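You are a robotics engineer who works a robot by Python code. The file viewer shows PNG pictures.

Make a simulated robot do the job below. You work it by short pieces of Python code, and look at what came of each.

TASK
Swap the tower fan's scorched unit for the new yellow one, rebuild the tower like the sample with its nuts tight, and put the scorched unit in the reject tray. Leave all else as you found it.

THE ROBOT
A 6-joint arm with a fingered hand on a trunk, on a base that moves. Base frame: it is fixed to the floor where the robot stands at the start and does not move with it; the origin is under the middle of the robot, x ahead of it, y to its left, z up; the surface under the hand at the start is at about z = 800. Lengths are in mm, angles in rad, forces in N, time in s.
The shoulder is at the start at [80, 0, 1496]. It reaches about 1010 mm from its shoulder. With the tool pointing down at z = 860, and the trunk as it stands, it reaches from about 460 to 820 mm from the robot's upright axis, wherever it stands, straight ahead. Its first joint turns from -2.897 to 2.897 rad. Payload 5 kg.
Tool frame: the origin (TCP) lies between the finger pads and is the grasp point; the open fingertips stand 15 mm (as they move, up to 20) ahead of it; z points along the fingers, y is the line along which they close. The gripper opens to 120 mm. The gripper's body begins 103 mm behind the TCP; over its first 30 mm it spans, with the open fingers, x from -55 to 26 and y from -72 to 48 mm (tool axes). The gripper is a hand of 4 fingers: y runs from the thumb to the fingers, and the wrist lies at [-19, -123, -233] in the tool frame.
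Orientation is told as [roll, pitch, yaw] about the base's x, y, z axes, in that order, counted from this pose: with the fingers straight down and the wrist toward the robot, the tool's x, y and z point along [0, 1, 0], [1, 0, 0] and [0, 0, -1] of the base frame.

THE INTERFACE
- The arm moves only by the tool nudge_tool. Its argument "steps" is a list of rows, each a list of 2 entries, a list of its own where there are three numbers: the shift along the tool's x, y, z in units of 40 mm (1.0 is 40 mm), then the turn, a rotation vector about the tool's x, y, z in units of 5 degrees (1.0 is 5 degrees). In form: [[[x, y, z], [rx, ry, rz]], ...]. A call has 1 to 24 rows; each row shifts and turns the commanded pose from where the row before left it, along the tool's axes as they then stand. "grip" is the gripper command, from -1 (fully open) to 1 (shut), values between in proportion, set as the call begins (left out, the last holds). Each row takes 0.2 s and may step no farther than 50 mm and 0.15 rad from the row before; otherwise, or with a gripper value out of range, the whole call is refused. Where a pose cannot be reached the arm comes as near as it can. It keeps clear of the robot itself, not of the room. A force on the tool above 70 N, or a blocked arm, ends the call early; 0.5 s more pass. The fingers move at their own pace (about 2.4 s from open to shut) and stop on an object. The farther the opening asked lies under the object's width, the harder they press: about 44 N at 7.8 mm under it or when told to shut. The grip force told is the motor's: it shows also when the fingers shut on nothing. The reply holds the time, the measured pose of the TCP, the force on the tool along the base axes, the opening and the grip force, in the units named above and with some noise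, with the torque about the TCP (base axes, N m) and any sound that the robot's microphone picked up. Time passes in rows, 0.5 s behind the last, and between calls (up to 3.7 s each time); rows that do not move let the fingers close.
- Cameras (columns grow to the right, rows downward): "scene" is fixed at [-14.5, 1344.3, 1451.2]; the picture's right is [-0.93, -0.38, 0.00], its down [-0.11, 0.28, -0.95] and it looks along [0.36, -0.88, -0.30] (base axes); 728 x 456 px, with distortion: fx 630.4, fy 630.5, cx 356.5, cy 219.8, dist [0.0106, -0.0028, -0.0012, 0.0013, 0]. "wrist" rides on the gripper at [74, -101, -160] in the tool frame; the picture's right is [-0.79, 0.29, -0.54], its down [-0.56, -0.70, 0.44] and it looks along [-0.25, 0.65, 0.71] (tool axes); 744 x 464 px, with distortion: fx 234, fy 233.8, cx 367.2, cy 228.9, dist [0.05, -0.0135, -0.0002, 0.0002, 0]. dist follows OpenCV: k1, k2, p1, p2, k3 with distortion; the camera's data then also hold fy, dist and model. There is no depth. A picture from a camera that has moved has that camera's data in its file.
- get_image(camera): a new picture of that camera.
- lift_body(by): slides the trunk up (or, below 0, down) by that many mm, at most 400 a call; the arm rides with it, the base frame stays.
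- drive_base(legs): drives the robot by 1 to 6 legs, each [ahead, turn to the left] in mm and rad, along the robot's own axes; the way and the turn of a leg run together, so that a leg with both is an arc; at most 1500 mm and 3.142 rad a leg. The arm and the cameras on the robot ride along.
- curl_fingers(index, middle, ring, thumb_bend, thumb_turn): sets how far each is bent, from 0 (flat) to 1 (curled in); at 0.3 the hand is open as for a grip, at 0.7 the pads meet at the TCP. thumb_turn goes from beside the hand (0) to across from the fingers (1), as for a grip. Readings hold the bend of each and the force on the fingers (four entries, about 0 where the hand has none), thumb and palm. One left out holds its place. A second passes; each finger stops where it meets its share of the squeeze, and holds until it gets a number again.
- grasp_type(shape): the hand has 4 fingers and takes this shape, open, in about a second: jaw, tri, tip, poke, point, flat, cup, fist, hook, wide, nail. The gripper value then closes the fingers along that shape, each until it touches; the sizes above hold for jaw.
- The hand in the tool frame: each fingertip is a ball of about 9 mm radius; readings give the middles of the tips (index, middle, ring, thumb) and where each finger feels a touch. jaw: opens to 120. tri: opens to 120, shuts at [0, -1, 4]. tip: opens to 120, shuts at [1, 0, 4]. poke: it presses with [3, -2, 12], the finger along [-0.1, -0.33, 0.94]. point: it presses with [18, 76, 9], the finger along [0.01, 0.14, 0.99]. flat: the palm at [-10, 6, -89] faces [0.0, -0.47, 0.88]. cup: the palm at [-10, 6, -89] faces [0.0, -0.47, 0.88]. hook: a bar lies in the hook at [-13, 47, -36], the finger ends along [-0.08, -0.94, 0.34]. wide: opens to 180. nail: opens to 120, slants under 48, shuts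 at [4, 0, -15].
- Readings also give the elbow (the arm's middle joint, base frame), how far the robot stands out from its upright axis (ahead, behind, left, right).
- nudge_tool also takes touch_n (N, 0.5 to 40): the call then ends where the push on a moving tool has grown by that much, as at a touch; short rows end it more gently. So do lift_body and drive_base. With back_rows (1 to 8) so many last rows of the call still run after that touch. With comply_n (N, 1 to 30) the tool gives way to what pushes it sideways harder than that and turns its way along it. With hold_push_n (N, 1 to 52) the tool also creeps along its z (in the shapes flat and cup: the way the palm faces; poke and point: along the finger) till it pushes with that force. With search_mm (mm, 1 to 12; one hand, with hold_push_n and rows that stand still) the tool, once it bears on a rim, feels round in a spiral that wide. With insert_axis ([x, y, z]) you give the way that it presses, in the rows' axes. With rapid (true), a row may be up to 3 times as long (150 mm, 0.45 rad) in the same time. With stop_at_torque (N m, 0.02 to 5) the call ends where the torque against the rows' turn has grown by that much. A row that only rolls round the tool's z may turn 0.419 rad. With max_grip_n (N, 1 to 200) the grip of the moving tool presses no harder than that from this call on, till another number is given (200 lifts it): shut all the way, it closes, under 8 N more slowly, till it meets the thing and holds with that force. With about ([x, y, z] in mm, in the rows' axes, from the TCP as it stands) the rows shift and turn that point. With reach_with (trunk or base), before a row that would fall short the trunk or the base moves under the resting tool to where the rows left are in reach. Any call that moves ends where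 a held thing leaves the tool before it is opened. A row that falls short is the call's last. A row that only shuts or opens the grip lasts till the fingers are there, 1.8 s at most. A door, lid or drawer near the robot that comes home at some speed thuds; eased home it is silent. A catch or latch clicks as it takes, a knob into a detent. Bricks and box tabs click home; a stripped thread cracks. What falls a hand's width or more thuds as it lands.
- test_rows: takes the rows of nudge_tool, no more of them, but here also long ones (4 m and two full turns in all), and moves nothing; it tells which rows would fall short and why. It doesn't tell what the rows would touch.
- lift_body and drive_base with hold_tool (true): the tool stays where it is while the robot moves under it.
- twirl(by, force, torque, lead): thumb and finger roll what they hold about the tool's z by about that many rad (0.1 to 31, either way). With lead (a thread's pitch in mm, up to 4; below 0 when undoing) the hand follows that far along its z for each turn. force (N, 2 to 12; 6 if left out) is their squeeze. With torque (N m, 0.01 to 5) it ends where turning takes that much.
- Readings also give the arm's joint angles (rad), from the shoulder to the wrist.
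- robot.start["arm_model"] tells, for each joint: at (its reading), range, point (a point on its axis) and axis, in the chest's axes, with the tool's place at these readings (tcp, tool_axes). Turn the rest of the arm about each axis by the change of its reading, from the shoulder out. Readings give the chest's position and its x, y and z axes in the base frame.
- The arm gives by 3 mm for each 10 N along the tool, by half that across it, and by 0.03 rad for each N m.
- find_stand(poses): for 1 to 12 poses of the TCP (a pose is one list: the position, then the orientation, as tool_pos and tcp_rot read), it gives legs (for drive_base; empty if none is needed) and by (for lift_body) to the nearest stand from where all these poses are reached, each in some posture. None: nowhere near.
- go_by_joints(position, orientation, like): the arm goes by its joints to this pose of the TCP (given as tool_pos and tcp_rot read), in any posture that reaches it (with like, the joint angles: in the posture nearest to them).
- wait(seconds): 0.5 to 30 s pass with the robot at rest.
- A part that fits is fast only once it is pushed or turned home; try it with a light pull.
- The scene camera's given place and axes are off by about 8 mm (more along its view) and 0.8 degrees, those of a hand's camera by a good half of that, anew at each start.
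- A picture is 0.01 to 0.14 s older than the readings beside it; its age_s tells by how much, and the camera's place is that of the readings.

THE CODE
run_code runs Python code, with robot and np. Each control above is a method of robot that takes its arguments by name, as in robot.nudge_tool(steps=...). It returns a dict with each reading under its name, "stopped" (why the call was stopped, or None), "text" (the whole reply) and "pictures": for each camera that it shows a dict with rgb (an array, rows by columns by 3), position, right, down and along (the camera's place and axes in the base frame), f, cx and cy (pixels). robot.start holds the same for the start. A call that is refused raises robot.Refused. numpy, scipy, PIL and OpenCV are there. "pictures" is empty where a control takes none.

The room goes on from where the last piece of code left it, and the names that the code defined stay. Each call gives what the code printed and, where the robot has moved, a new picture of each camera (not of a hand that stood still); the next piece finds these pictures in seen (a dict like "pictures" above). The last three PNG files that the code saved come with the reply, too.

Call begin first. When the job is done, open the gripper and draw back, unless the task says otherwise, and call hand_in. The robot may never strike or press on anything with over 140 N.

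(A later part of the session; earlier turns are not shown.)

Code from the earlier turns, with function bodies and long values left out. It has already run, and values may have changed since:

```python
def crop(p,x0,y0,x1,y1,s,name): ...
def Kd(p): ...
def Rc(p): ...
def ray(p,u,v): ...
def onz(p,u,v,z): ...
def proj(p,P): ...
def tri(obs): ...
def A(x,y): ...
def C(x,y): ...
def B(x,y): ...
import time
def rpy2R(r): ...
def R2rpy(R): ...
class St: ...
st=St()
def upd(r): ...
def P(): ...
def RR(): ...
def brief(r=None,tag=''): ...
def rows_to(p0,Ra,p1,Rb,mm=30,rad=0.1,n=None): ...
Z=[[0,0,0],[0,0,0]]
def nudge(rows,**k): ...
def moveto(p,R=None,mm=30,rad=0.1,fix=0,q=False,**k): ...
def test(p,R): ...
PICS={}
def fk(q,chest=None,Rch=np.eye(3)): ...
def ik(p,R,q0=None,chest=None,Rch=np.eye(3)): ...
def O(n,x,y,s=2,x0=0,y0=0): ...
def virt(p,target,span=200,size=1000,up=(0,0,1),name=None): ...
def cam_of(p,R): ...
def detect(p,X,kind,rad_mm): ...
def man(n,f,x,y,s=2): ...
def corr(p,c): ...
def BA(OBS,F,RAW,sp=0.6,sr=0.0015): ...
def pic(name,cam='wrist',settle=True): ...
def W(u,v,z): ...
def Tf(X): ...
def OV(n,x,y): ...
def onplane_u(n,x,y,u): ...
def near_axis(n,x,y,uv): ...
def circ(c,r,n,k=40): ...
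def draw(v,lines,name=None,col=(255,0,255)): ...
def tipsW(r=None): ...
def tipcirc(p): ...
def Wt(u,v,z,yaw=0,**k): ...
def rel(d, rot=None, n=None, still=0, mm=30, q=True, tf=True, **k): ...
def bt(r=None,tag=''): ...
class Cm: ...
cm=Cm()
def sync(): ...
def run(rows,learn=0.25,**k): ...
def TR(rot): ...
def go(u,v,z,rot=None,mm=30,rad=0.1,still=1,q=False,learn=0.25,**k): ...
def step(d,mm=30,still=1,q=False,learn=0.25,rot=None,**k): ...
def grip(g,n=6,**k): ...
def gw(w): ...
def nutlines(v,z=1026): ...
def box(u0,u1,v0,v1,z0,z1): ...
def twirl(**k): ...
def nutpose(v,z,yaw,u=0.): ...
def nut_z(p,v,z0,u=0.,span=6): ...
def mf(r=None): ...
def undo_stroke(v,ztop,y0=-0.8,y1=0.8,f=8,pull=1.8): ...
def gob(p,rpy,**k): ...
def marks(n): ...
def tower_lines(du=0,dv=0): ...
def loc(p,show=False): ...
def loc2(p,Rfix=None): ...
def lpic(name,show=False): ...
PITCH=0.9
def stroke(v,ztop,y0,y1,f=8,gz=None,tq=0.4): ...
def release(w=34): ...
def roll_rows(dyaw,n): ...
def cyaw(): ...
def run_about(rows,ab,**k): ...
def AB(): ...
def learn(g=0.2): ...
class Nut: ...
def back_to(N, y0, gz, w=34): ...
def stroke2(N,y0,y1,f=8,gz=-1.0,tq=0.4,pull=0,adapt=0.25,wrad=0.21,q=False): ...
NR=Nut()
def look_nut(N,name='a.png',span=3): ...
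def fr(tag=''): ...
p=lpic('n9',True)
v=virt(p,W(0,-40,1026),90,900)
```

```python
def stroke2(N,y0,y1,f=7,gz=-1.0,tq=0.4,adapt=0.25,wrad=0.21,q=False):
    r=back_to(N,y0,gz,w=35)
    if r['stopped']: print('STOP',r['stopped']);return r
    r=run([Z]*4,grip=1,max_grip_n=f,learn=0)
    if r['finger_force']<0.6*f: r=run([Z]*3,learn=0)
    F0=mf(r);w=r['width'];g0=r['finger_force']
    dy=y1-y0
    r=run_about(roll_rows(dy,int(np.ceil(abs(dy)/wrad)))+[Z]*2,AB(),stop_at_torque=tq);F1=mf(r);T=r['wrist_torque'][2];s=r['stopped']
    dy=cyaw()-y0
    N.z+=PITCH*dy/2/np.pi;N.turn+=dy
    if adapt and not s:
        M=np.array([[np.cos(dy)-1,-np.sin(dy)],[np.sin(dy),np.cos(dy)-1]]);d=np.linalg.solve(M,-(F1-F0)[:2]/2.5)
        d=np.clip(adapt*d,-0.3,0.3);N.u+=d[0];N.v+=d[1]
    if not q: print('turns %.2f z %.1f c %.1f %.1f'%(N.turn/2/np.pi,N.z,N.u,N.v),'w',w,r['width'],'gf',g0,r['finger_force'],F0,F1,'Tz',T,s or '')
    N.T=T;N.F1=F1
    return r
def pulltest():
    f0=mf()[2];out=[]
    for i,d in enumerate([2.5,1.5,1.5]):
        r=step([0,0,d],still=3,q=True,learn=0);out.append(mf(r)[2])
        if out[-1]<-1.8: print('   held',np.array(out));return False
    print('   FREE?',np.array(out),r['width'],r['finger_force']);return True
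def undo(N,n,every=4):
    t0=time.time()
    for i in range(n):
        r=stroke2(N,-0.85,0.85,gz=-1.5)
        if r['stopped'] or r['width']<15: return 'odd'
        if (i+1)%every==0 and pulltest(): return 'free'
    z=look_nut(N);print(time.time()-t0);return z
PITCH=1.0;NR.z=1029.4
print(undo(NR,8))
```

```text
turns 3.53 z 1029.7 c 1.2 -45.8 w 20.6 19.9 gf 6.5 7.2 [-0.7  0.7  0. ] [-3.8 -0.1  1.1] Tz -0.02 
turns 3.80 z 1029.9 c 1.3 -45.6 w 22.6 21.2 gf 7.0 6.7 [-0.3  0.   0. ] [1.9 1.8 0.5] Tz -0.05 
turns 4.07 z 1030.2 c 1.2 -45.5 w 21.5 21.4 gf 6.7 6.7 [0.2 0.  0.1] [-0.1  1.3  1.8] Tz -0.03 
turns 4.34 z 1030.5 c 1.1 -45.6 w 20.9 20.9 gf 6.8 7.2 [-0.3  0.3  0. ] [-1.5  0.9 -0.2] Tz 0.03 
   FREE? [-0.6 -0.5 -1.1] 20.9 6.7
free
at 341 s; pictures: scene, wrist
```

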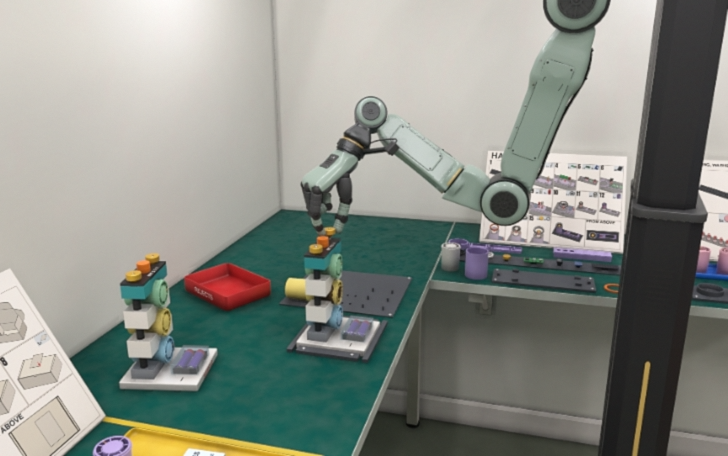

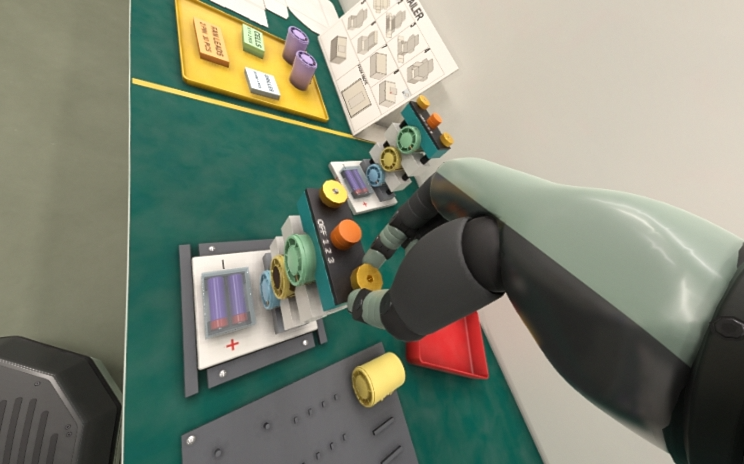

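```python
p=lpic('n10',True);print(nut_z(p,-45.8,1035,span=5));bt()
for i in range(5):
    r=step([0,0,4],mm=2,still=2,learn=0);
    if mf()[2]<-3.5: break
fr()
p=lpic('n11',True);v=virt(p,W(0,-40,1035),100,900);draw(v,tipcirc(p)+[circ(W(0,-45.8,1028.3),2.3,(0,0,1))],'a.png');
```

```text
loc n 6 d [ 0.8 -0.3 -0.1] r [-0.1 -0.3  0.6]
1036.0
 uvz 2.5 -43.6 1034.2 rot 0.005 0.000 0.853 F -0.8 0.8 -1.0 T 0.02 0.02 0.01 w 20.9 gf 6.5 
 uvz 4.0 -44.3 1036.8 rot 0.005 0.000 0.853 F -0.4 0.0 -0.4 T 0.02 -0.01 -0.01 w 20.9 gf 7.4 
 uvz 3.5 -45.5 1042.1 rot 0.005 0.000 0.853 F -0.3 0.9 0.6 T 0.01 0.05 -0.03 w 20.9 gf 7.0 
 uvz 2.8 -45.4 1046.0 rot 0.005 0.000 0.853 F 0.5 -0.1 -1.2 T -0.01 0.07 -0.02 w 20.9 gf 7.0 
 uvz 2.6 -44.3 1048.9 rot 0.005 0.000 0.853 F -0.7 0.5 -0.9 T 0.02 -0.01 -0.02 w 20.9 gf 7.1 
 uvz 2.2 -44.7 1052.7 rot 0.005 0.000 0.853 F -0.2 -0.7 -0.1 T -0.02 -0.01 0.02 w 21.0 gf 7.1 
 w 21.0 gf 7.1 ff [5.9, 0.0, 0.0, 0.0, 6.0, 0.0] tips [0.8, 18.3, 4.8] [0.2, -20.9, 3.0] touch [[0.7, 12.2, 4.8], None, None, [0.8, -13.1, 3.0]] F [-0.2 -0.1 -0.2] T [-0.02, -0.01, 0.02] t 346.8
   loc n 6 d [-0.6 -1.3  1.4] r [-0.2  0.1 -0.6]
at 347 s; pictures: scene, wrist, a.png
```

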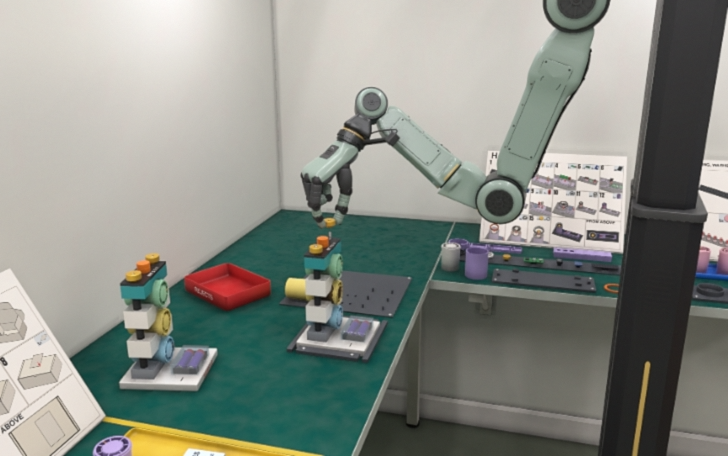

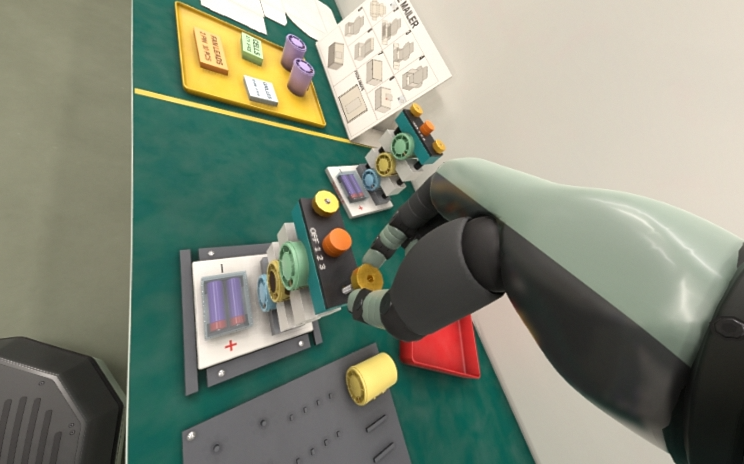

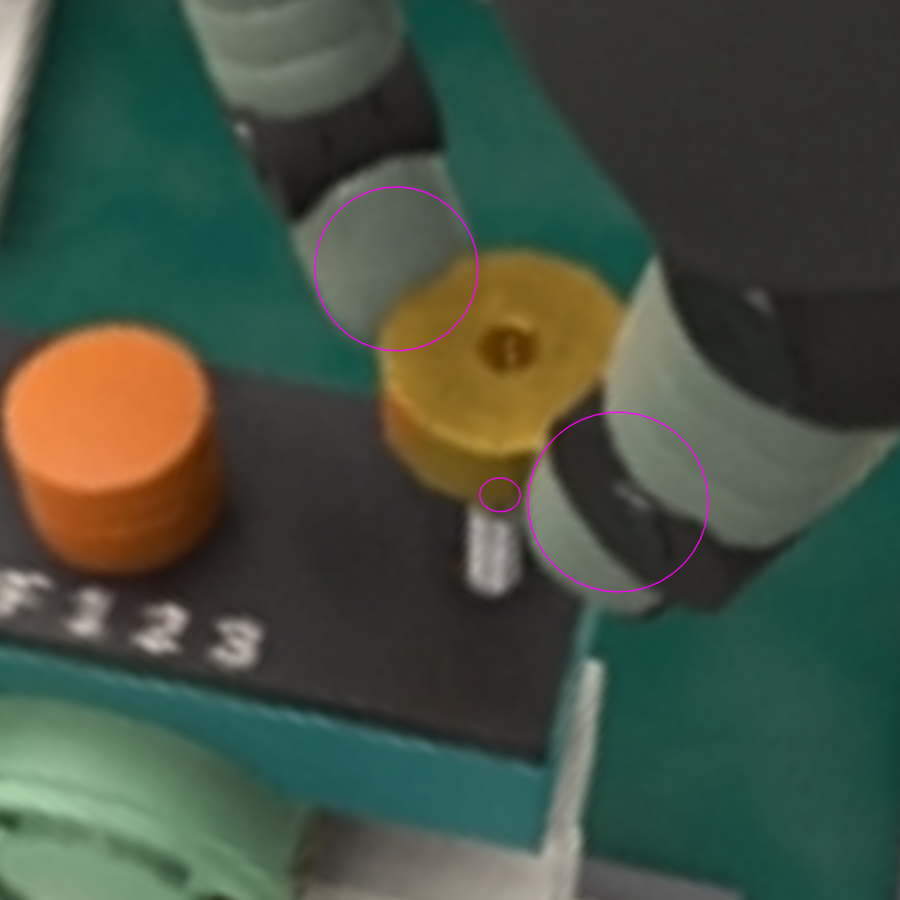

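```python
REF={'nutR_hold':PICS['n11'],'nutR_pose':(Tf(cm.p),cyaw())};print(REF['nutR_pose'])
step([0,0,20],q=True)
go(0,-100,1075,(0,0,0),rad=0.12,q=True)
go(-20,-340,1000,(0,0,0),q=True)
go(-20,-340,830,(0,0,0));fr()
p=pic('h1');v=virt(p,P(),80,800);draw(v,tipcirc(p),'a.png')
for i in range(14):
    r=step([0,0,-1.5 if Tf(cm.p)[2]>823 else -1],still=2,learn=0)
    if mf()[2]>1.5: break
fr()
p=pic('h2');v=virt(p,P(),80,800);draw(v,tipcirc(p),'b.png');
```

```text
(array([   2.4,  -44.9, 1054.1]), np.float64(0.8498800037314669))
  cmd mismatch [ 2.5  3.1 -0.7]
 uvz -17.5 -336.9 829.3 rot 0.000 0.002 -0.003 F 0.1 0.5 -0.1 T 0.02 0.05 0.03 w 21.9 gf 7.2 
 w 21.9 gf 7.2 ff [5.4, 0.1, 0.0, 0.0, 5.4, 0.1] tips [0.8, 18.3, 4.8] [0.4, -20.2, 2.9] touch [[1.1, 11.6, 5.7], None, None, [1.8, -13.7, 3.1]] F [ 0.1  0.5 -0.1] T [0.01, 0.05, 0.03] t 353.9
 uvz -17.8 -338.7 827.3 rot -0.002 0.000 -0.003 F -0.2 0.3 -0.1 T -0.02 0.01 -0.01 w 20.5 gf 7.0 
 uvz -18.5 -340.7 826.1 rot -0.002 0.000 -0.003 F 0.7 -0.2 -1.5 T -0.00 -0.03 -0.03 w 20.5 gf 7.1 
 uvz -21.0 -339.0 825.9 rot -0.002 0.000 -0.003 F 0.2 -0.2 0.8 T 0.01 -0.02 0.01 w 20.5 gf 7.3 
 uvz -18.8 -341.1 823.9 rot -0.002 0.000 -0.003 F -0.0 0.8 0.0 T 0.01 0.02 -0.02 w 20.5 gf 6.9 
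 uvz -19.8 -340.9 822.4 rot -0.002 0.000 -0.003 F -0.3 -1.5 -0.4 T 0.01 0.03 0.01 w 20.5 gf 7.0 
 uvz -19.8 -340.9 822.5 rot -0.002 0.000 -0.003 F -0.1 0.0 -0.8 T -0.02 0.00 0.02 w 20.5 gf 7.4 
 uvz -18.8 -339.3 819.5 rot -0.002 0.000 -0.003 F -0.6 -0.0 -0.8 T -0.01 0.01 0.00 w 20.5 gf 6.9 
 uvz -18.1 -339.8 821.4 rot -0.002 -0.001 -0.003 F -0.1 -0.7 1.6 T 0.03 -0.03 -0.02 w 20.5 gf 7.6 
 uvz -18.7 -340.1 821.3 rot -0.002 -0.001 -0.003 F 0.8 0.8 2.9 T 0.01 -0.08 0.03 w 20.5 gf 6.7 
 w 20.5 gf 6.7 ff [7.8, 0.0, 0.0, 0.0, 5.5, 0.0] tips [0.8, 18.3, 4.8] [0.5, -21.1, 4.0] touch [[2.4, 15.2, 9.1], None, None, [1.9, -13.7, 4.7]] F [1.  0.3 2.2] T [0.02, -0.08, 0.03] t 360.8
at 361 s; pictures: scene, wrist, a.png, b.png
```

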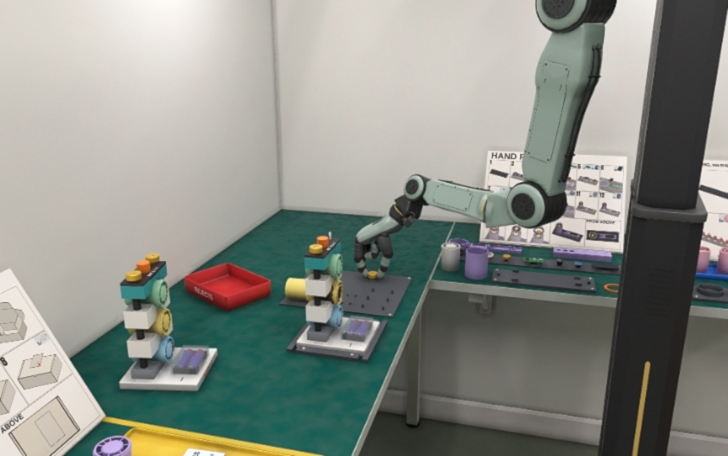

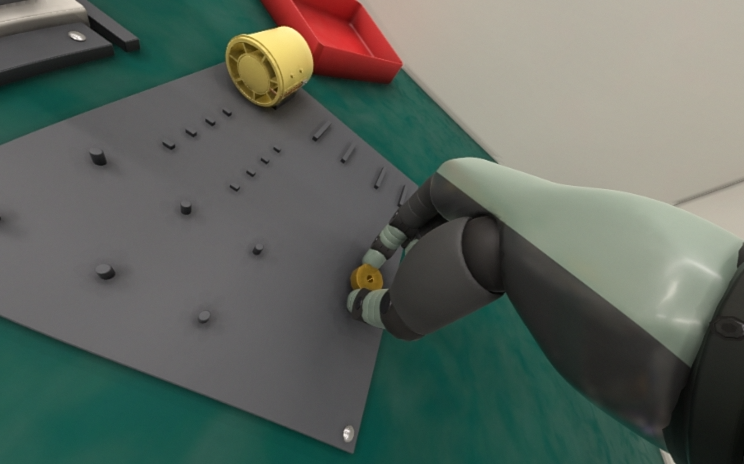

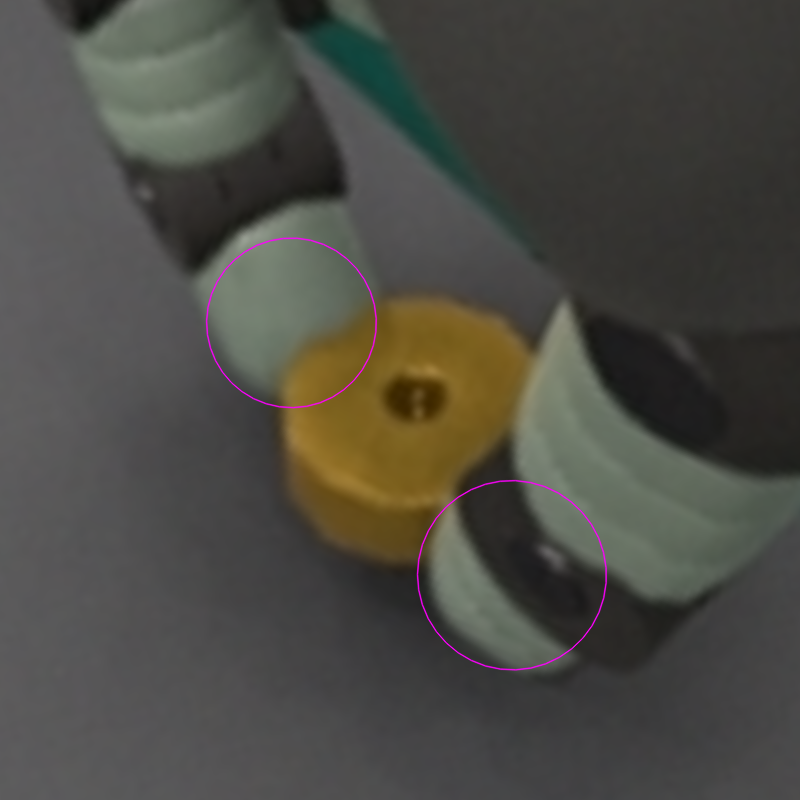

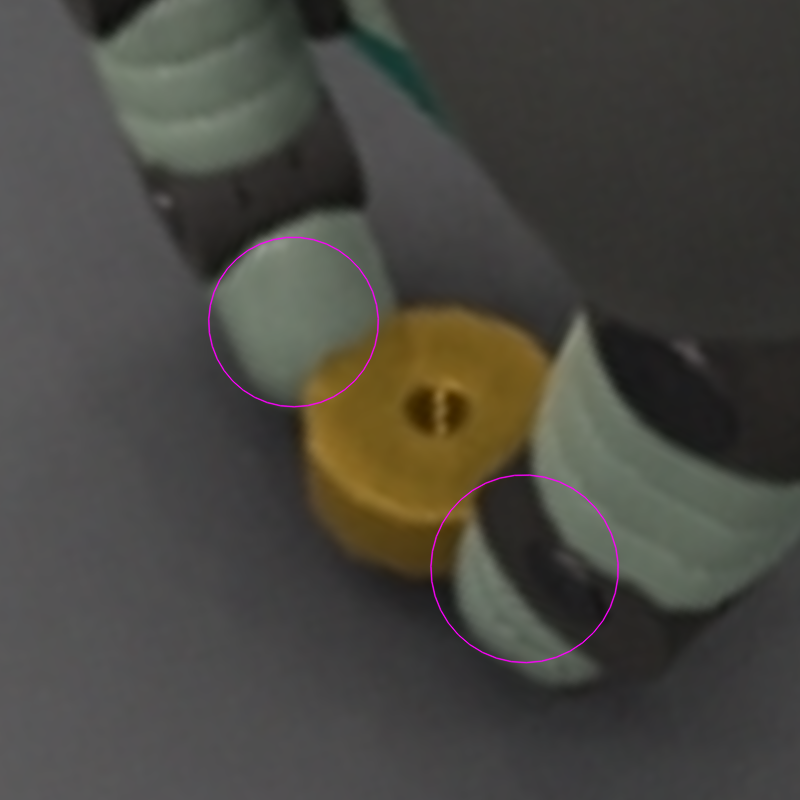

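```python
step([0,0,0.5],still=1,learn=0)
run([Z]*4,grip=gw(38),learn=0);fr()
step([0,0,25],mm=8,learn=0.1)
p=pic('h3');v=virt(p,W(-20,-340,815),90,800);draw(v,[circ(W(-21,-340,819.7),13.3,(0,0,1))],'a.png')
go(-20,-300,1075,q=True,learn=0.05)
go(1,45.8,1075,(0,0,0),learn=0.05,q=True)
go(*nutpose(45.8,1045,0,1.1),mm=10,learn=0.1)
p=lpic('l1',True);v=virt(p,W(0,35,1026),110,900);draw(v,tipcirc(p)+nutlines(45.8),'b.png')
print(st.r["joints allow a turn about the tool's z of"] if "joints allow a turn about the tool's z of" in st.r else '')
for y in(-0.85,0.85): print(ik(W(1,45.8,1028),TR((0,0,y))))
```

```text
uvz -19.7 -338.9 819.7 rot -0.001 -0.004 -0.004 F 1.8 -0.2 2.4 T 0.04 -0.04 0.05 w 20.5 gf 7.2 
 w 35.9 gf 0.0 ff [2.2, 0.0, 0.0, 0.1, 0.1, 0.0] tips [-0.2, 27.9, 4.9] [-0.4, -28.0, 3.1] touch [[4.2, 29.9, 16.4], None, None, None] F [-0.   0.1  2.1] T [-0.02, -0.04, -0.02] t 364.1
 uvz -19.3 -342.0 844.0 rot -0.002 0.000 -0.003 F 0.6 0.1 0.0 T -0.02 0.01 0.01 w 35.7 gf 0.1 
 uvz 0.5 43.2 1042.7 rot 0.001 0.003 0.001 F 0.2 0.5 -0.8 T 0.01 0.02 -0.01 w 35.6 gf 0.1 
   loc n 5 d [-0.5 -0.5 -0.4] r [-0.2  0.3 -0.1]

(array([-0.7,  0.3,  0. ,  1.9, -0.7, -2. ,  1.1]), np.float64(2.6744372597840467e-13))
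(array([-0.3,  0.2,  0. ,  2. ,  0.4, -1.6, -0.5]), np.float64(4.658873708210879e-13))
at 373 s; pictures: scene, wrist, a.png, b.png
```

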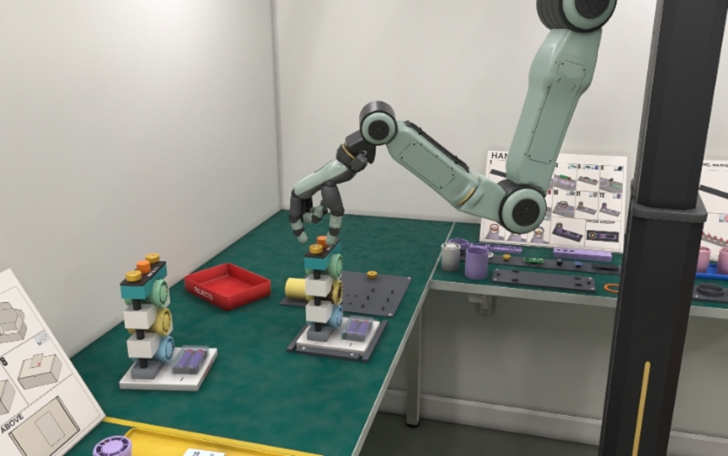

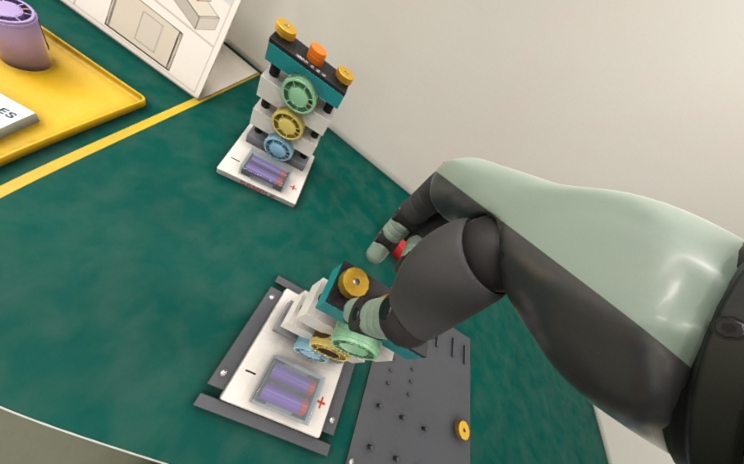

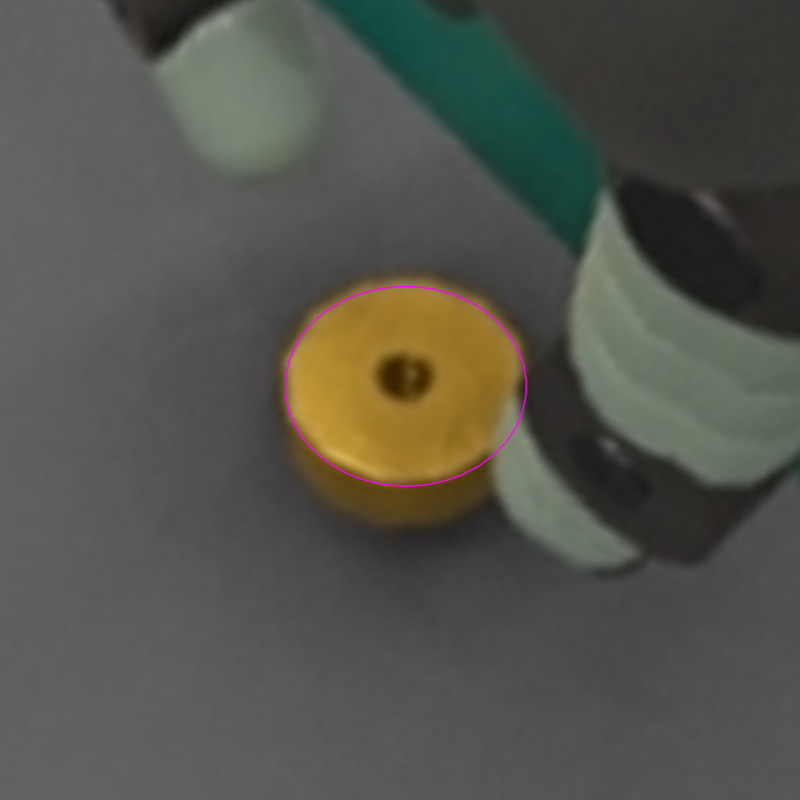

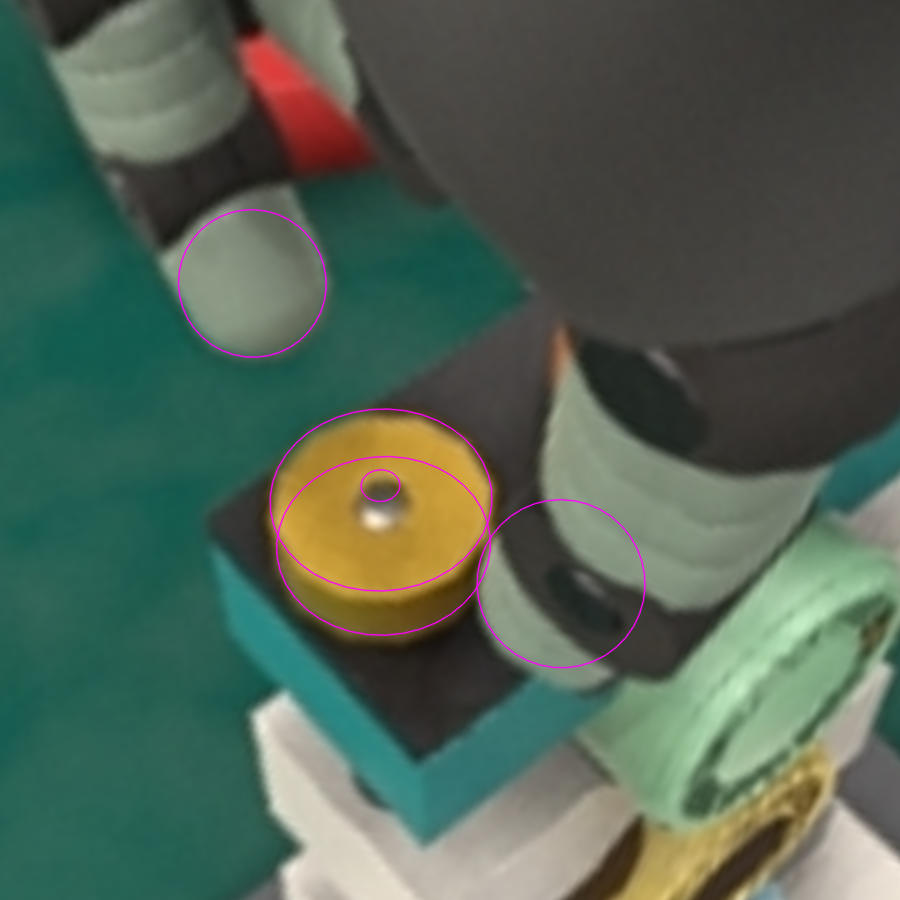

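```python
NL=Nut();NL.u=0.8;NL.v=45.8;NL.z=1026.0;NL.turn=0;NL.v0=45.8
go(*nutpose(NL.v,1035,0,NL.u),mm=5,learn=0.2)
go(*nutpose(NL.v,1027.5,0,NL.u),mm=4,touch_n=4,learn=0.2)
def undo(N,n,y0,y1,test_from=3.6,f=7):
    t0=time.time()
    for i in range(n):
        r=stroke2(N,y0,y1,gz=max(-1.5,1027.0-N.z),f=f)
        if r['stopped'] or r['width']<15: return 'odd'
        if N.turn/2/np.pi>test_from and pulltest(): return 'free'
    z=look_nut(N);print(time.time()-t0);return z
print(undo(NL,6,-0.65,0.9,f=9))
```

```text
uvz 0.2 46.0 1033.2 rot 0.001 0.003 0.003 F -0.1 -0.2 0.5 T 0.02 0.02 -0.02 w 35.6 gf 0.1 
 uvz 0.7 45.2 1028.1 rot 0.001 0.003 0.003 F -0.5 0.5 0.3 T 0.02 -0.01 -0.01 w 35.6 gf 0.0 
turns 0.25 z 1026.2 c 0.7 46.0 w 22.6 20.7 gf 9.1 8.8 [ 0.2 -0.5  0.1] [ 1.5  2.5 -0.2] Tz -0.08 
turns 0.49 z 1026.5 c 1.0 46.1 w 19.6 18.7 gf 8.7 8.7 [-1.4  0.7  0. ] [ 1.4 -1.3  0.1] Tz -0.05 
turns 0.74 z 1026.7 c 1.1 46.3 w 18.8 19.8 gf 9.0 8.9 [-0.9  0.5  0. ] [2.3 1.7 0.1] Tz -0.04 
turns 0.99 z 1027.0 c 1.1 46.4 w 19.8 19.1 gf 9.3 8.9 [-0.2 -0.1  0.1] [1.8 0.8 0.1] Tz -0.04 
turns 1.23 z 1027.2 c 1.2 46.6 w 19.0 18.4 gf 9.2 9.4 [-0.1 -0.1  0.2] [2.4 1.4 0.8] Tz -0.06 
turns 1.48 z 1027.5 c 1.1 46.7 w 20.9 20.2 gf 8.7 8.6 [-0.3 -0.3  0.3] [0.3 0.6 0.2] Tz -0.05 
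model z 1027.5 seen 1027.4
124.919606924057
1027.4
at 418 s; pictures: scene, wrist, a.png
```

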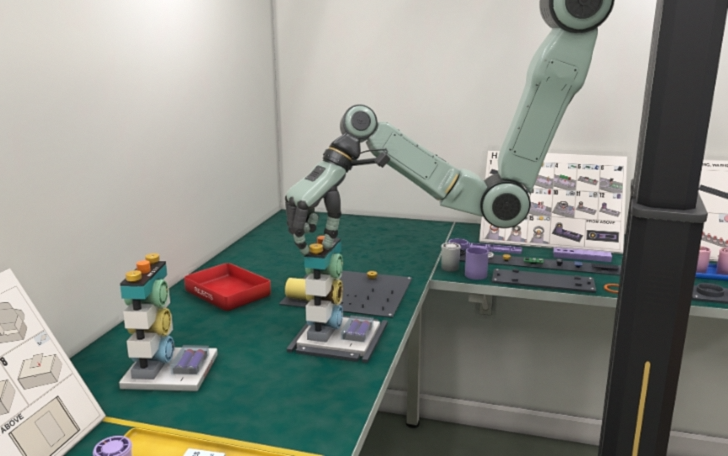

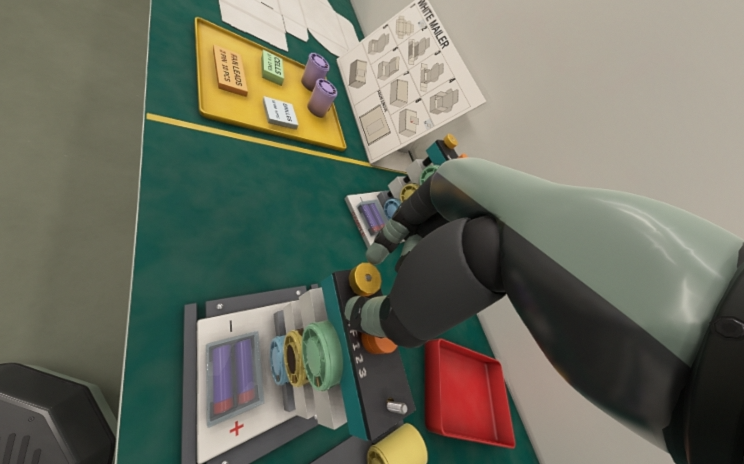

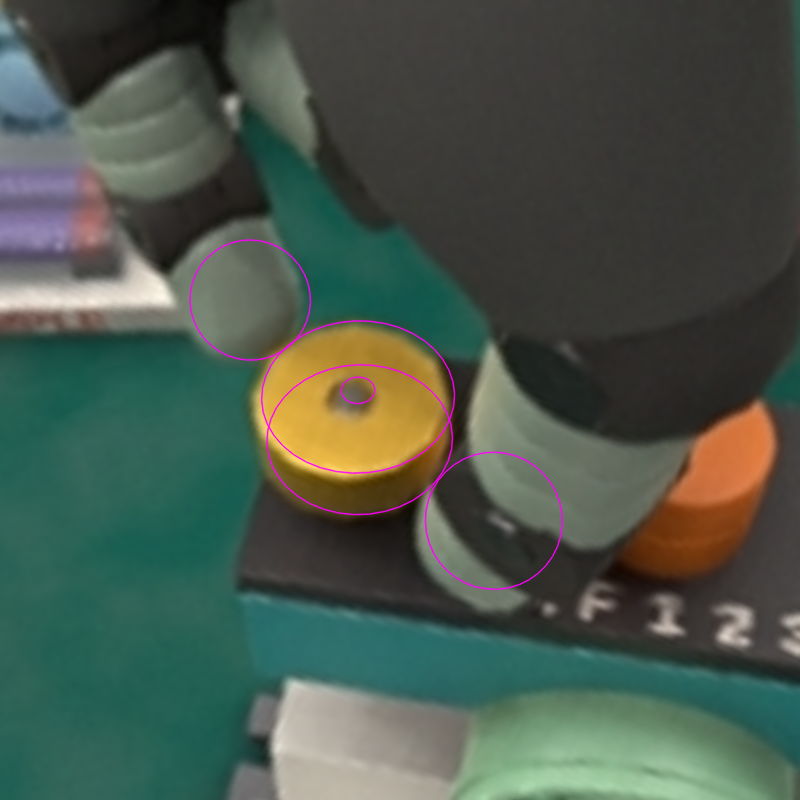

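```python
print(undo(NL,13,-0.65,0.9,test_from=3.4,f=7))
```

```text
turns 1.73 z 1027.7 c 1.1 46.8 w 21.4 21.5 gf 6.9 6.6 [ 0.6 -0.7  0.5] [ 1.   0.5 -0.3] Tz -0.02 
turns 1.97 z 1028.0 c 1.1 46.8 w 20.5 20.2 gf 6.9 7.2 [ 0.5 -0.3  0.6] [0.9 0.1 0.2] Tz 0.01 
turns 2.22 z 1028.2 c 1.1 46.8 w 21.1 20.2 gf 7.0 6.9 [-0.6  0.1 -0.1] [-1.  -0.1 -0.5] Tz 0.0 
turns 2.47 z 1028.5 c 1.2 46.9 w 19.1 18.8 gf 7.1 7.0 [0.1 0.1 0.2] [ 1.7 -0.3  1.3] Tz -0.05 
turns 2.71 z 1028.7 c 1.1 46.9 w 18.7 18.0 gf 6.7 7.1 [-0.3  0.2  0.5] [-1.   1.5  1. ] Tz -0.07 
turns 2.92 z 1028.9 c 1.1 46.9 w 20.7 19.9 gf 6.7 7.2 [ 0.8 -1.   1.2] [ 2.1 -1.3 -0.4] Tz 0.03 stopped in row 8: the held thing left the tool; the commanded pose is now the measured one
odd
at 460 s; pictures: scene, wrist
```

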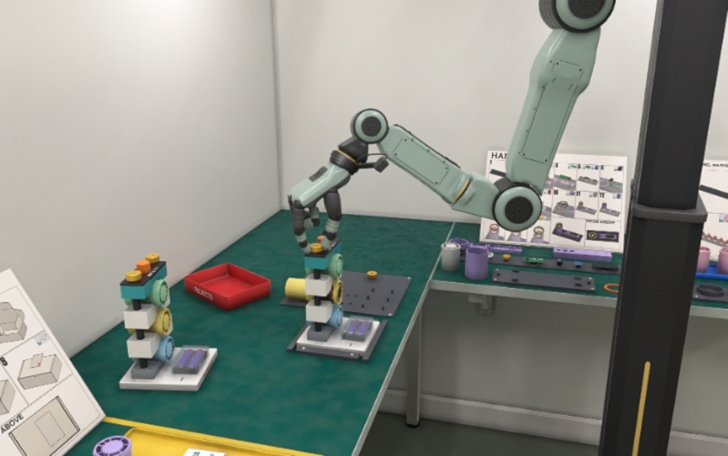

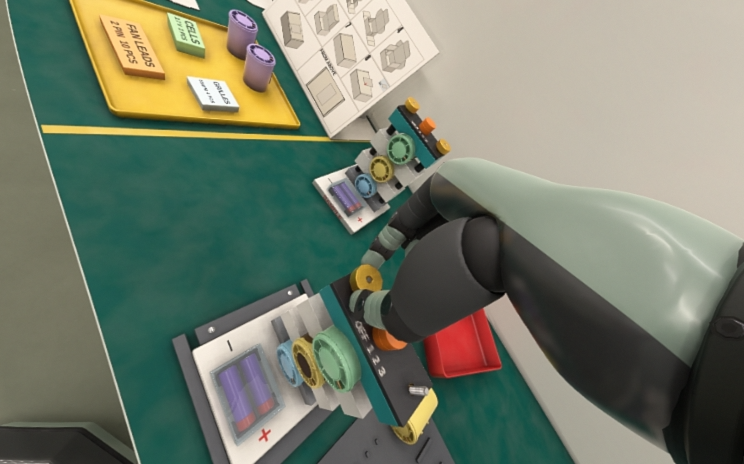

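```python
fr()
p=lpic('l2',True);v=virt(p,W(0,35,1026),130,900);draw(v,tipcirc(p)+nutlines(46.3,NL.z),'b.png')
if not pulltest(): print(undo(NL,8,-0.65,0.9,test_from=3.3,f=7))
```

```text
w 19.9 gf 7.2 ff [6.3, 0.0, 0.1, 0.0, 5.1, 0.1] tips [2.4, 17.3, 5.4] [-0.7, -21.5, 3.0] touch [[1.8, 9.8, 5.1], None, None, [-0.9, -15.0, 3.0]] F [ 2.1 -1.3 -0.4] T [-0.04, -0.04, 0.03] t 459.9
   loc n 4 d [-0.7 -0.2  0.1] r [-0.1  0.2  0.2]
   held [-2.3]
turns 3.16 z 1029.2 c 1.1 47.1 w 21.6 21.6 gf 4.5 7.5 [ 0.3 -0.2  0.2] [2.5 2.3 0.1] Tz -0.06 
turns 3.41 z 1029.4 c 1.0 47.4 w 20.7 20.9 gf 6.7 7.1 [-0.2 -0.6  0.2] [2.  1.8 0.4] Tz 0.01 
   held [-2.7]
turns 3.66 z 1029.7 c 0.9 47.4 w 20.5 20.7 gf 7.4 7.1 [-0.3 -0.   0.1] [-0.7  1.9  0. ] Tz -0.05 
   held [-3.1]
turns 3.90 z 1029.9 c 0.8 47.4 w 23.5 22.8 gf 7.4 2.7 [-0.3  0.3  0. ] [-1.6  0.9  0.1] Tz -0.03 
   held [-1.8 -2.9]
turns 4.15 z 1030.1 c 0.7 47.5 w 20.8 23.1 gf 7.1 7.1 [ 0.2 -0.3 -0. ] [ 0.1  1.1 -0.1] Tz 0.0 
   FREE? [-0.5 -0.2 -0.4] 21.5 6.8
free
at 504 s; pictures: scene, wrist, b.png
```

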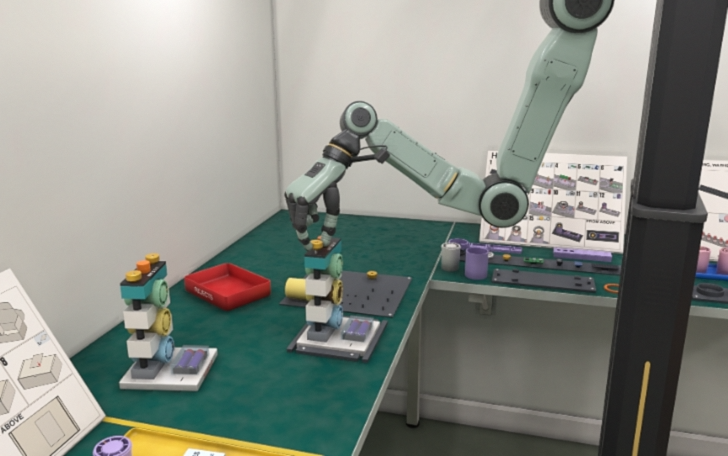

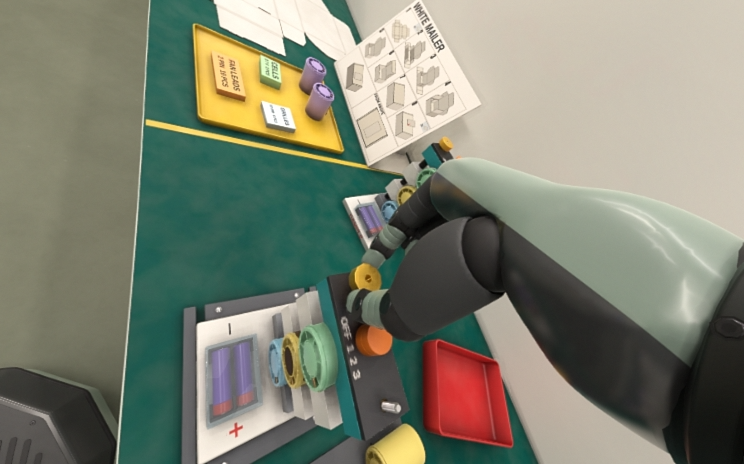

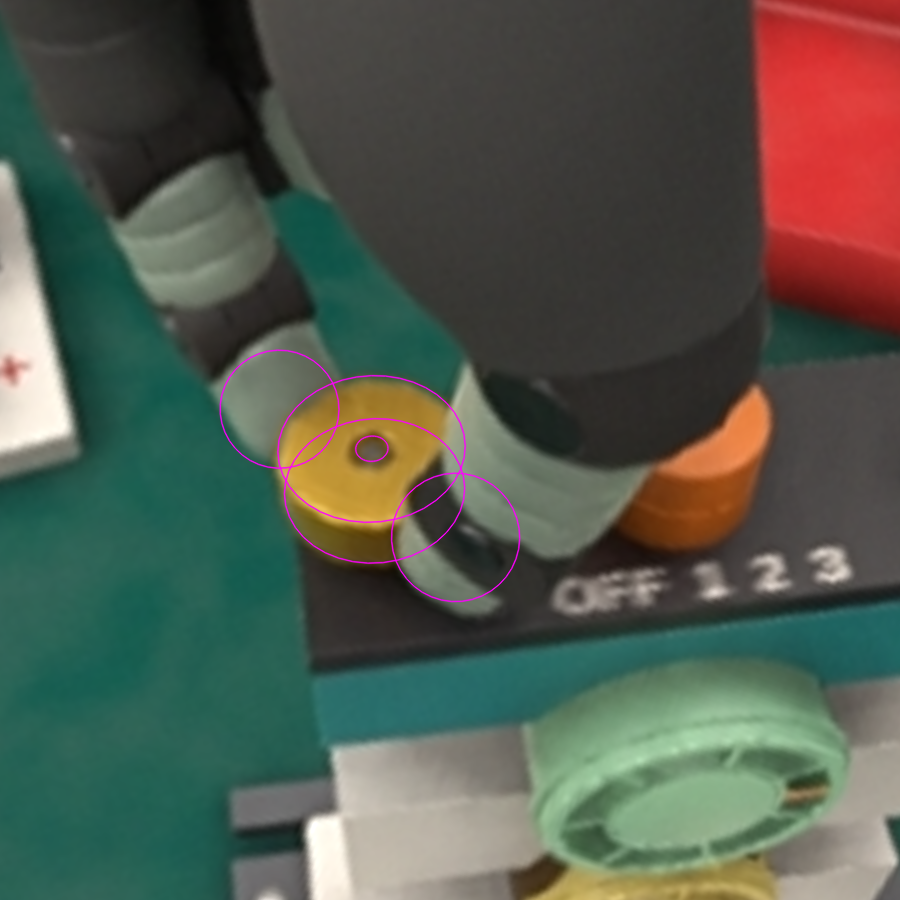

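```python
ok=True
for i in range(5):
    r=step([0,0,4],mm=2,still=2,learn=0)
    if mf()[2]<-3.5 or r['stopped']: ok=False;break
fr()
p=lpic('l3',True);v=virt(p,W(0,40,1035),100,800);draw(v,tipcirc(p)+[circ(W(0,46.3,1028.3),2.3,(0,0,1))],'a.png')
REF['nutL_hold']=p;REF['nutL_pose']=(Tf(cm.p),cyaw());print(REF['nutL_pose'])
def setdown(zfast,zmin,thr=1.5,dz=1.0,base=0.):
    X=Tf(cm.p);go(X[0],X[1],zfast,mm=12,learn=0.05)
    while Tf(cm.p)[2]>zmin:
        r=step([0,0,-dz],still=2,learn=0,q=True)
        if mf()[2]-base>thr or r['stopped']: break
    bt(tag='down');print('  cmd',Tf(cm.p),mf())
if ok and st.r['width']>15:
    step([0,0,20],q=True,learn=0.05)
    go(0,-100,1075,(0,0,0),rad=0.12,q=True,learn=0.05)
    go(-20,-290,1000,(0,0,0),q=True,learn=0.05)
    go(-20,-290,850,(0,0,0),learn=0.05);fr()
    setdown(825,816);fr()
    run([Z]*4,grip=gw(38),learn=0);step([0,0,25],mm=8,learn=0.1)
    p=pic('h4');v=virt(p,W(-20,-310,815),130,800);draw(v,[circ(W(-21,-290,819.7),13.3,(0,0,1))],'b.png')
```

```text
uvz 1.5 46.9 1039.5 rot 0.005 -0.002 0.893 F 0.2 0.1 0.4 T 0.01 -0.00 0.01 w 21.4 gf 7.4 
 uvz 2.3 47.3 1042.8 rot 0.005 -0.002 0.893 F -0.2 -0.4 0.1 T -0.01 0.01 0.00 w 21.1 gf 6.7 
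 uvz 2.8 47.0 1046.6 rot 0.005 -0.002 0.893 F 0.2 0.5 -0.8 T 0.02 -0.02 0.01 w 21.1 gf 6.9 
 uvz 2.2 46.1 1049.8 rot 0.005 -0.002 0.893 F 0.1 0.8 -1.3 T 0.02 -0.00 0.02 w 20.9 gf 6.5 
 uvz 2.1 48.4 1054.1 rot 0.005 -0.002 0.893 F -0.6 0.1 1.0 T -0.01 0.00 -0.02 w 20.9 gf 6.9 
 w 20.9 gf 6.9 ff [6.0, 0.0, 0.0, 0.1, 5.9, 0.0] tips [1.1, 18.2, 5.2] [-1.0, -20.6, 3.0] touch [[1.3, 11.7, 5.5], None, None, [-0.1, -14.2, 3.5]] F [ 0.1  0.4 -0. ] T [-0.01, 0.0, -0.02] t 508.8
   loc n 3 d [ 0.7 -0.1 -0. ] r [-0.  -0.2  0.5]
(array([   1.9,   47.9, 1054. ]), np.float64(0.8987999999805263))
  cmd mismatch [-1.3 -4.8  0.8]
 uvz -19.9 -289.3 849.6 rot 0.002 0.000 -0.001 F 0.4 -1.0 -0.6 T 0.01 -0.00 0.01 w 21.2 gf 6.3 
 w 21.2 gf 6.3 ff [6.0, 0.1, 0.1, 0.0, 5.9, 0.1] tips [1.1, 18.2, 5.2] [-0.2, -20.7, 3.6] touch [[1.5, 11.3, 4.0], None, None, [-0.1, -13.4, 3.5]] F [ 0.4 -1.  -0.6] T [0.01, 0.0, 0.01] t 515.8
 uvz -21.3 -290.7 824.9 rot 0.002 0.000 -0.001 F -1.3 -0.4 -0.9 T 0.02 0.01 0.05 w 21.2 gf 6.9 
down uvz -20.4 -290.3 819.6 rot 0.001 -0.001 -0.001 F -0.1 0.7 3.0 T 0.00 -0.07 -0.03 w 21.2 gf 7.2 
  cmd [ -20.1 -290.   819. ] [0.4 0.  1.6]
 w 21.2 gf 7.2 ff [8.9, 0.0, 0.0, 0.0, 6.1, 0.1] tips [1.1, 18.2, 5.2] [-0.2, -20.7, 3.6] touch [[1.4, 14.0, 8.0], None, None, [0.1, -13.6, 2.6]] F [0.4 0.  1.6] T [0.01, -0.07, -0.03] t 520.8
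 uvz -21.7 -292.3 844.4 rot 0.004 -0.001 -0.004 F 0.1 -0.3 -0.2 T -0.02 0.02 0.02 w 35.6 gf 0.1
at 525 s; pictures: scene, wrist, a.png, b.png
```

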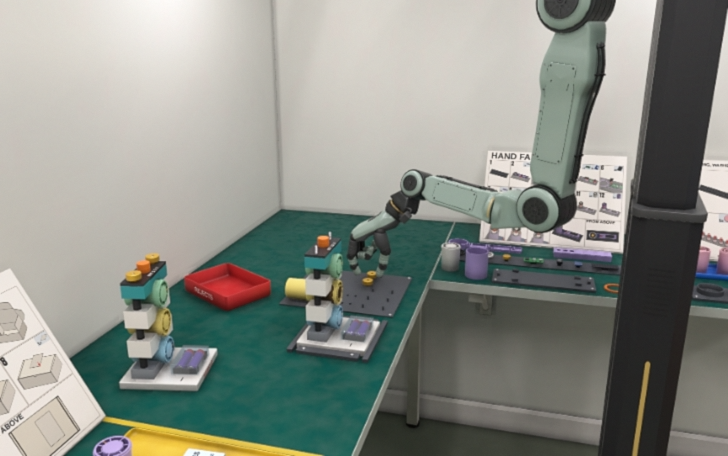

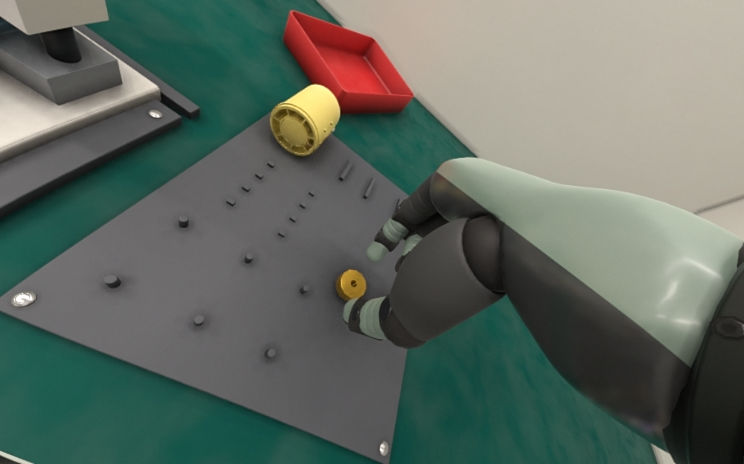

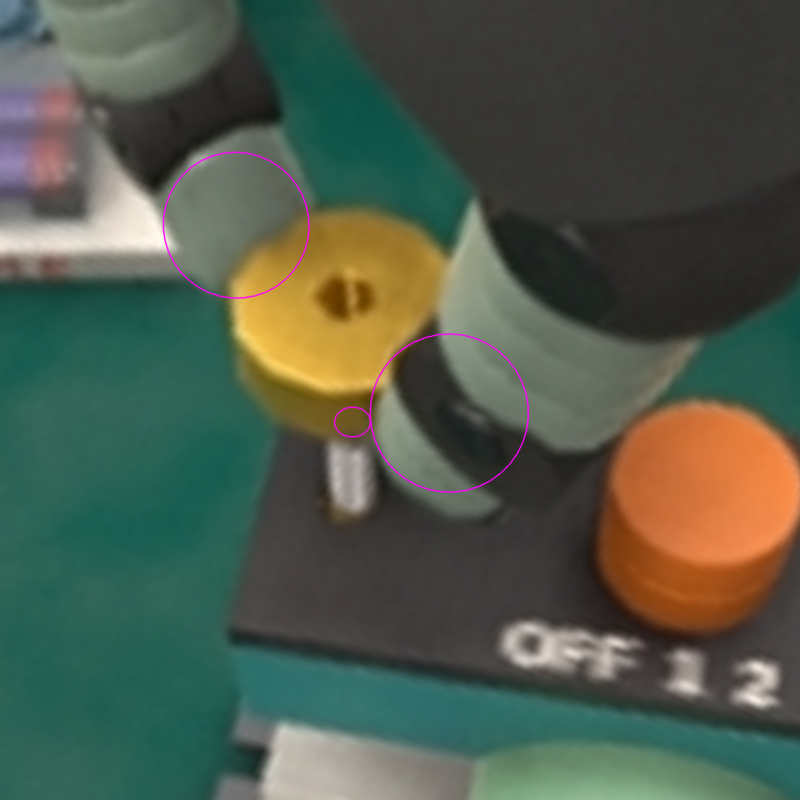

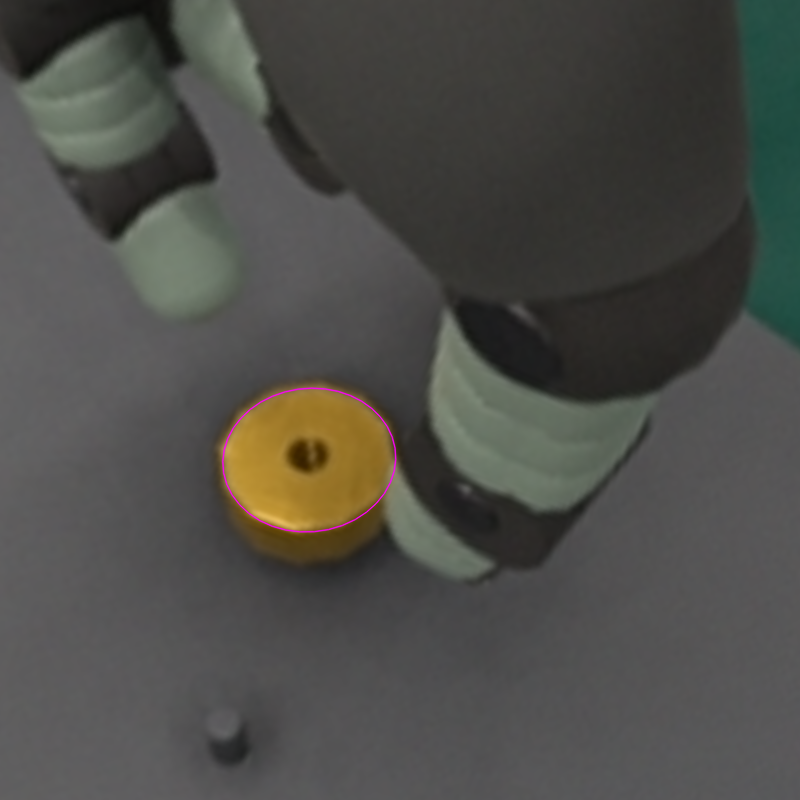

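```python
go(-20,-260,1075,q=True,learn=0.05)
go(40,-75,1060,(0,0,0),learn=0.05)
p=lpic('c1',True);v=virt(p,W(0,0,1010),160,1000);draw(v,[circ(W(0,s,1028.3),3,(0,0,1)) for s in(-45.8,46.3)],'a.png')
for pose in [((120,-50,960),(0,-0.5,1.2)),((130,-70,950),(0,-0.6,1.3)),((120,-70,940),(0,-0.6,1.1))]:
    q,e=ik(W(*pose[0]),TR(pose[1]));print(pose,q,round(e,1),Tf(cam_of(W(*pose[0]),TR(pose[1]))),[Tf(x) for x in fk(q)[2][3:]])
```

```text
uvz 40.6 -73.5 1060.0 rot 0.002 0.000 -0.003 F 0.9 -0.0 -0.1 T 0.02 -0.00 -0.02 w 35.5 gf 0.0 
   loc n 4 d [-0.4 -0.2  0.1] r [-0.2  0.4  1.1]
((120, -50, 960), (0, -0.5, 1.2)) [ 0.1  0.4  0.   1.2  1.1 -1.4 -1.5] 0.0 [  -8.9 -177.3 1052. ] [array([-273.5, -185.6, 1137.1]), array([-166.8, -210.1, 1100.7]), array([  58.5, -261.7, 1105.5]), array([  81.6, -202.3, 1076.7])]
((130, -70, 950), (0, -0.6, 1.3)) [ 0.2  0.6  0.   0.8  1.2 -1.5 -1.7] 0.0 [  12.2 -217.6 1025. ] [array([-229.4, -209.3, 1168.6]), array([-132.7, -237. , 1112. ]), array([  86.3, -299.7, 1072.8]), array([ 104.1, -235.8, 1050.5])]
((120, -70, 940), (0, -0.6, 1.1)) [ 0.2  0.4  0.   1.1  1.3 -1.4 -1.6] 0.0 [ -24.7 -191.2 1015. ] [array([-290.6, -192.6, 1129.4]), array([-189.6, -222. , 1081.9]), array([  31.6, -286.5, 1062.8]), array([  61.7, -227.4, 1040.5])]
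at 529 s; pictures: scene, wrist, a.png
```

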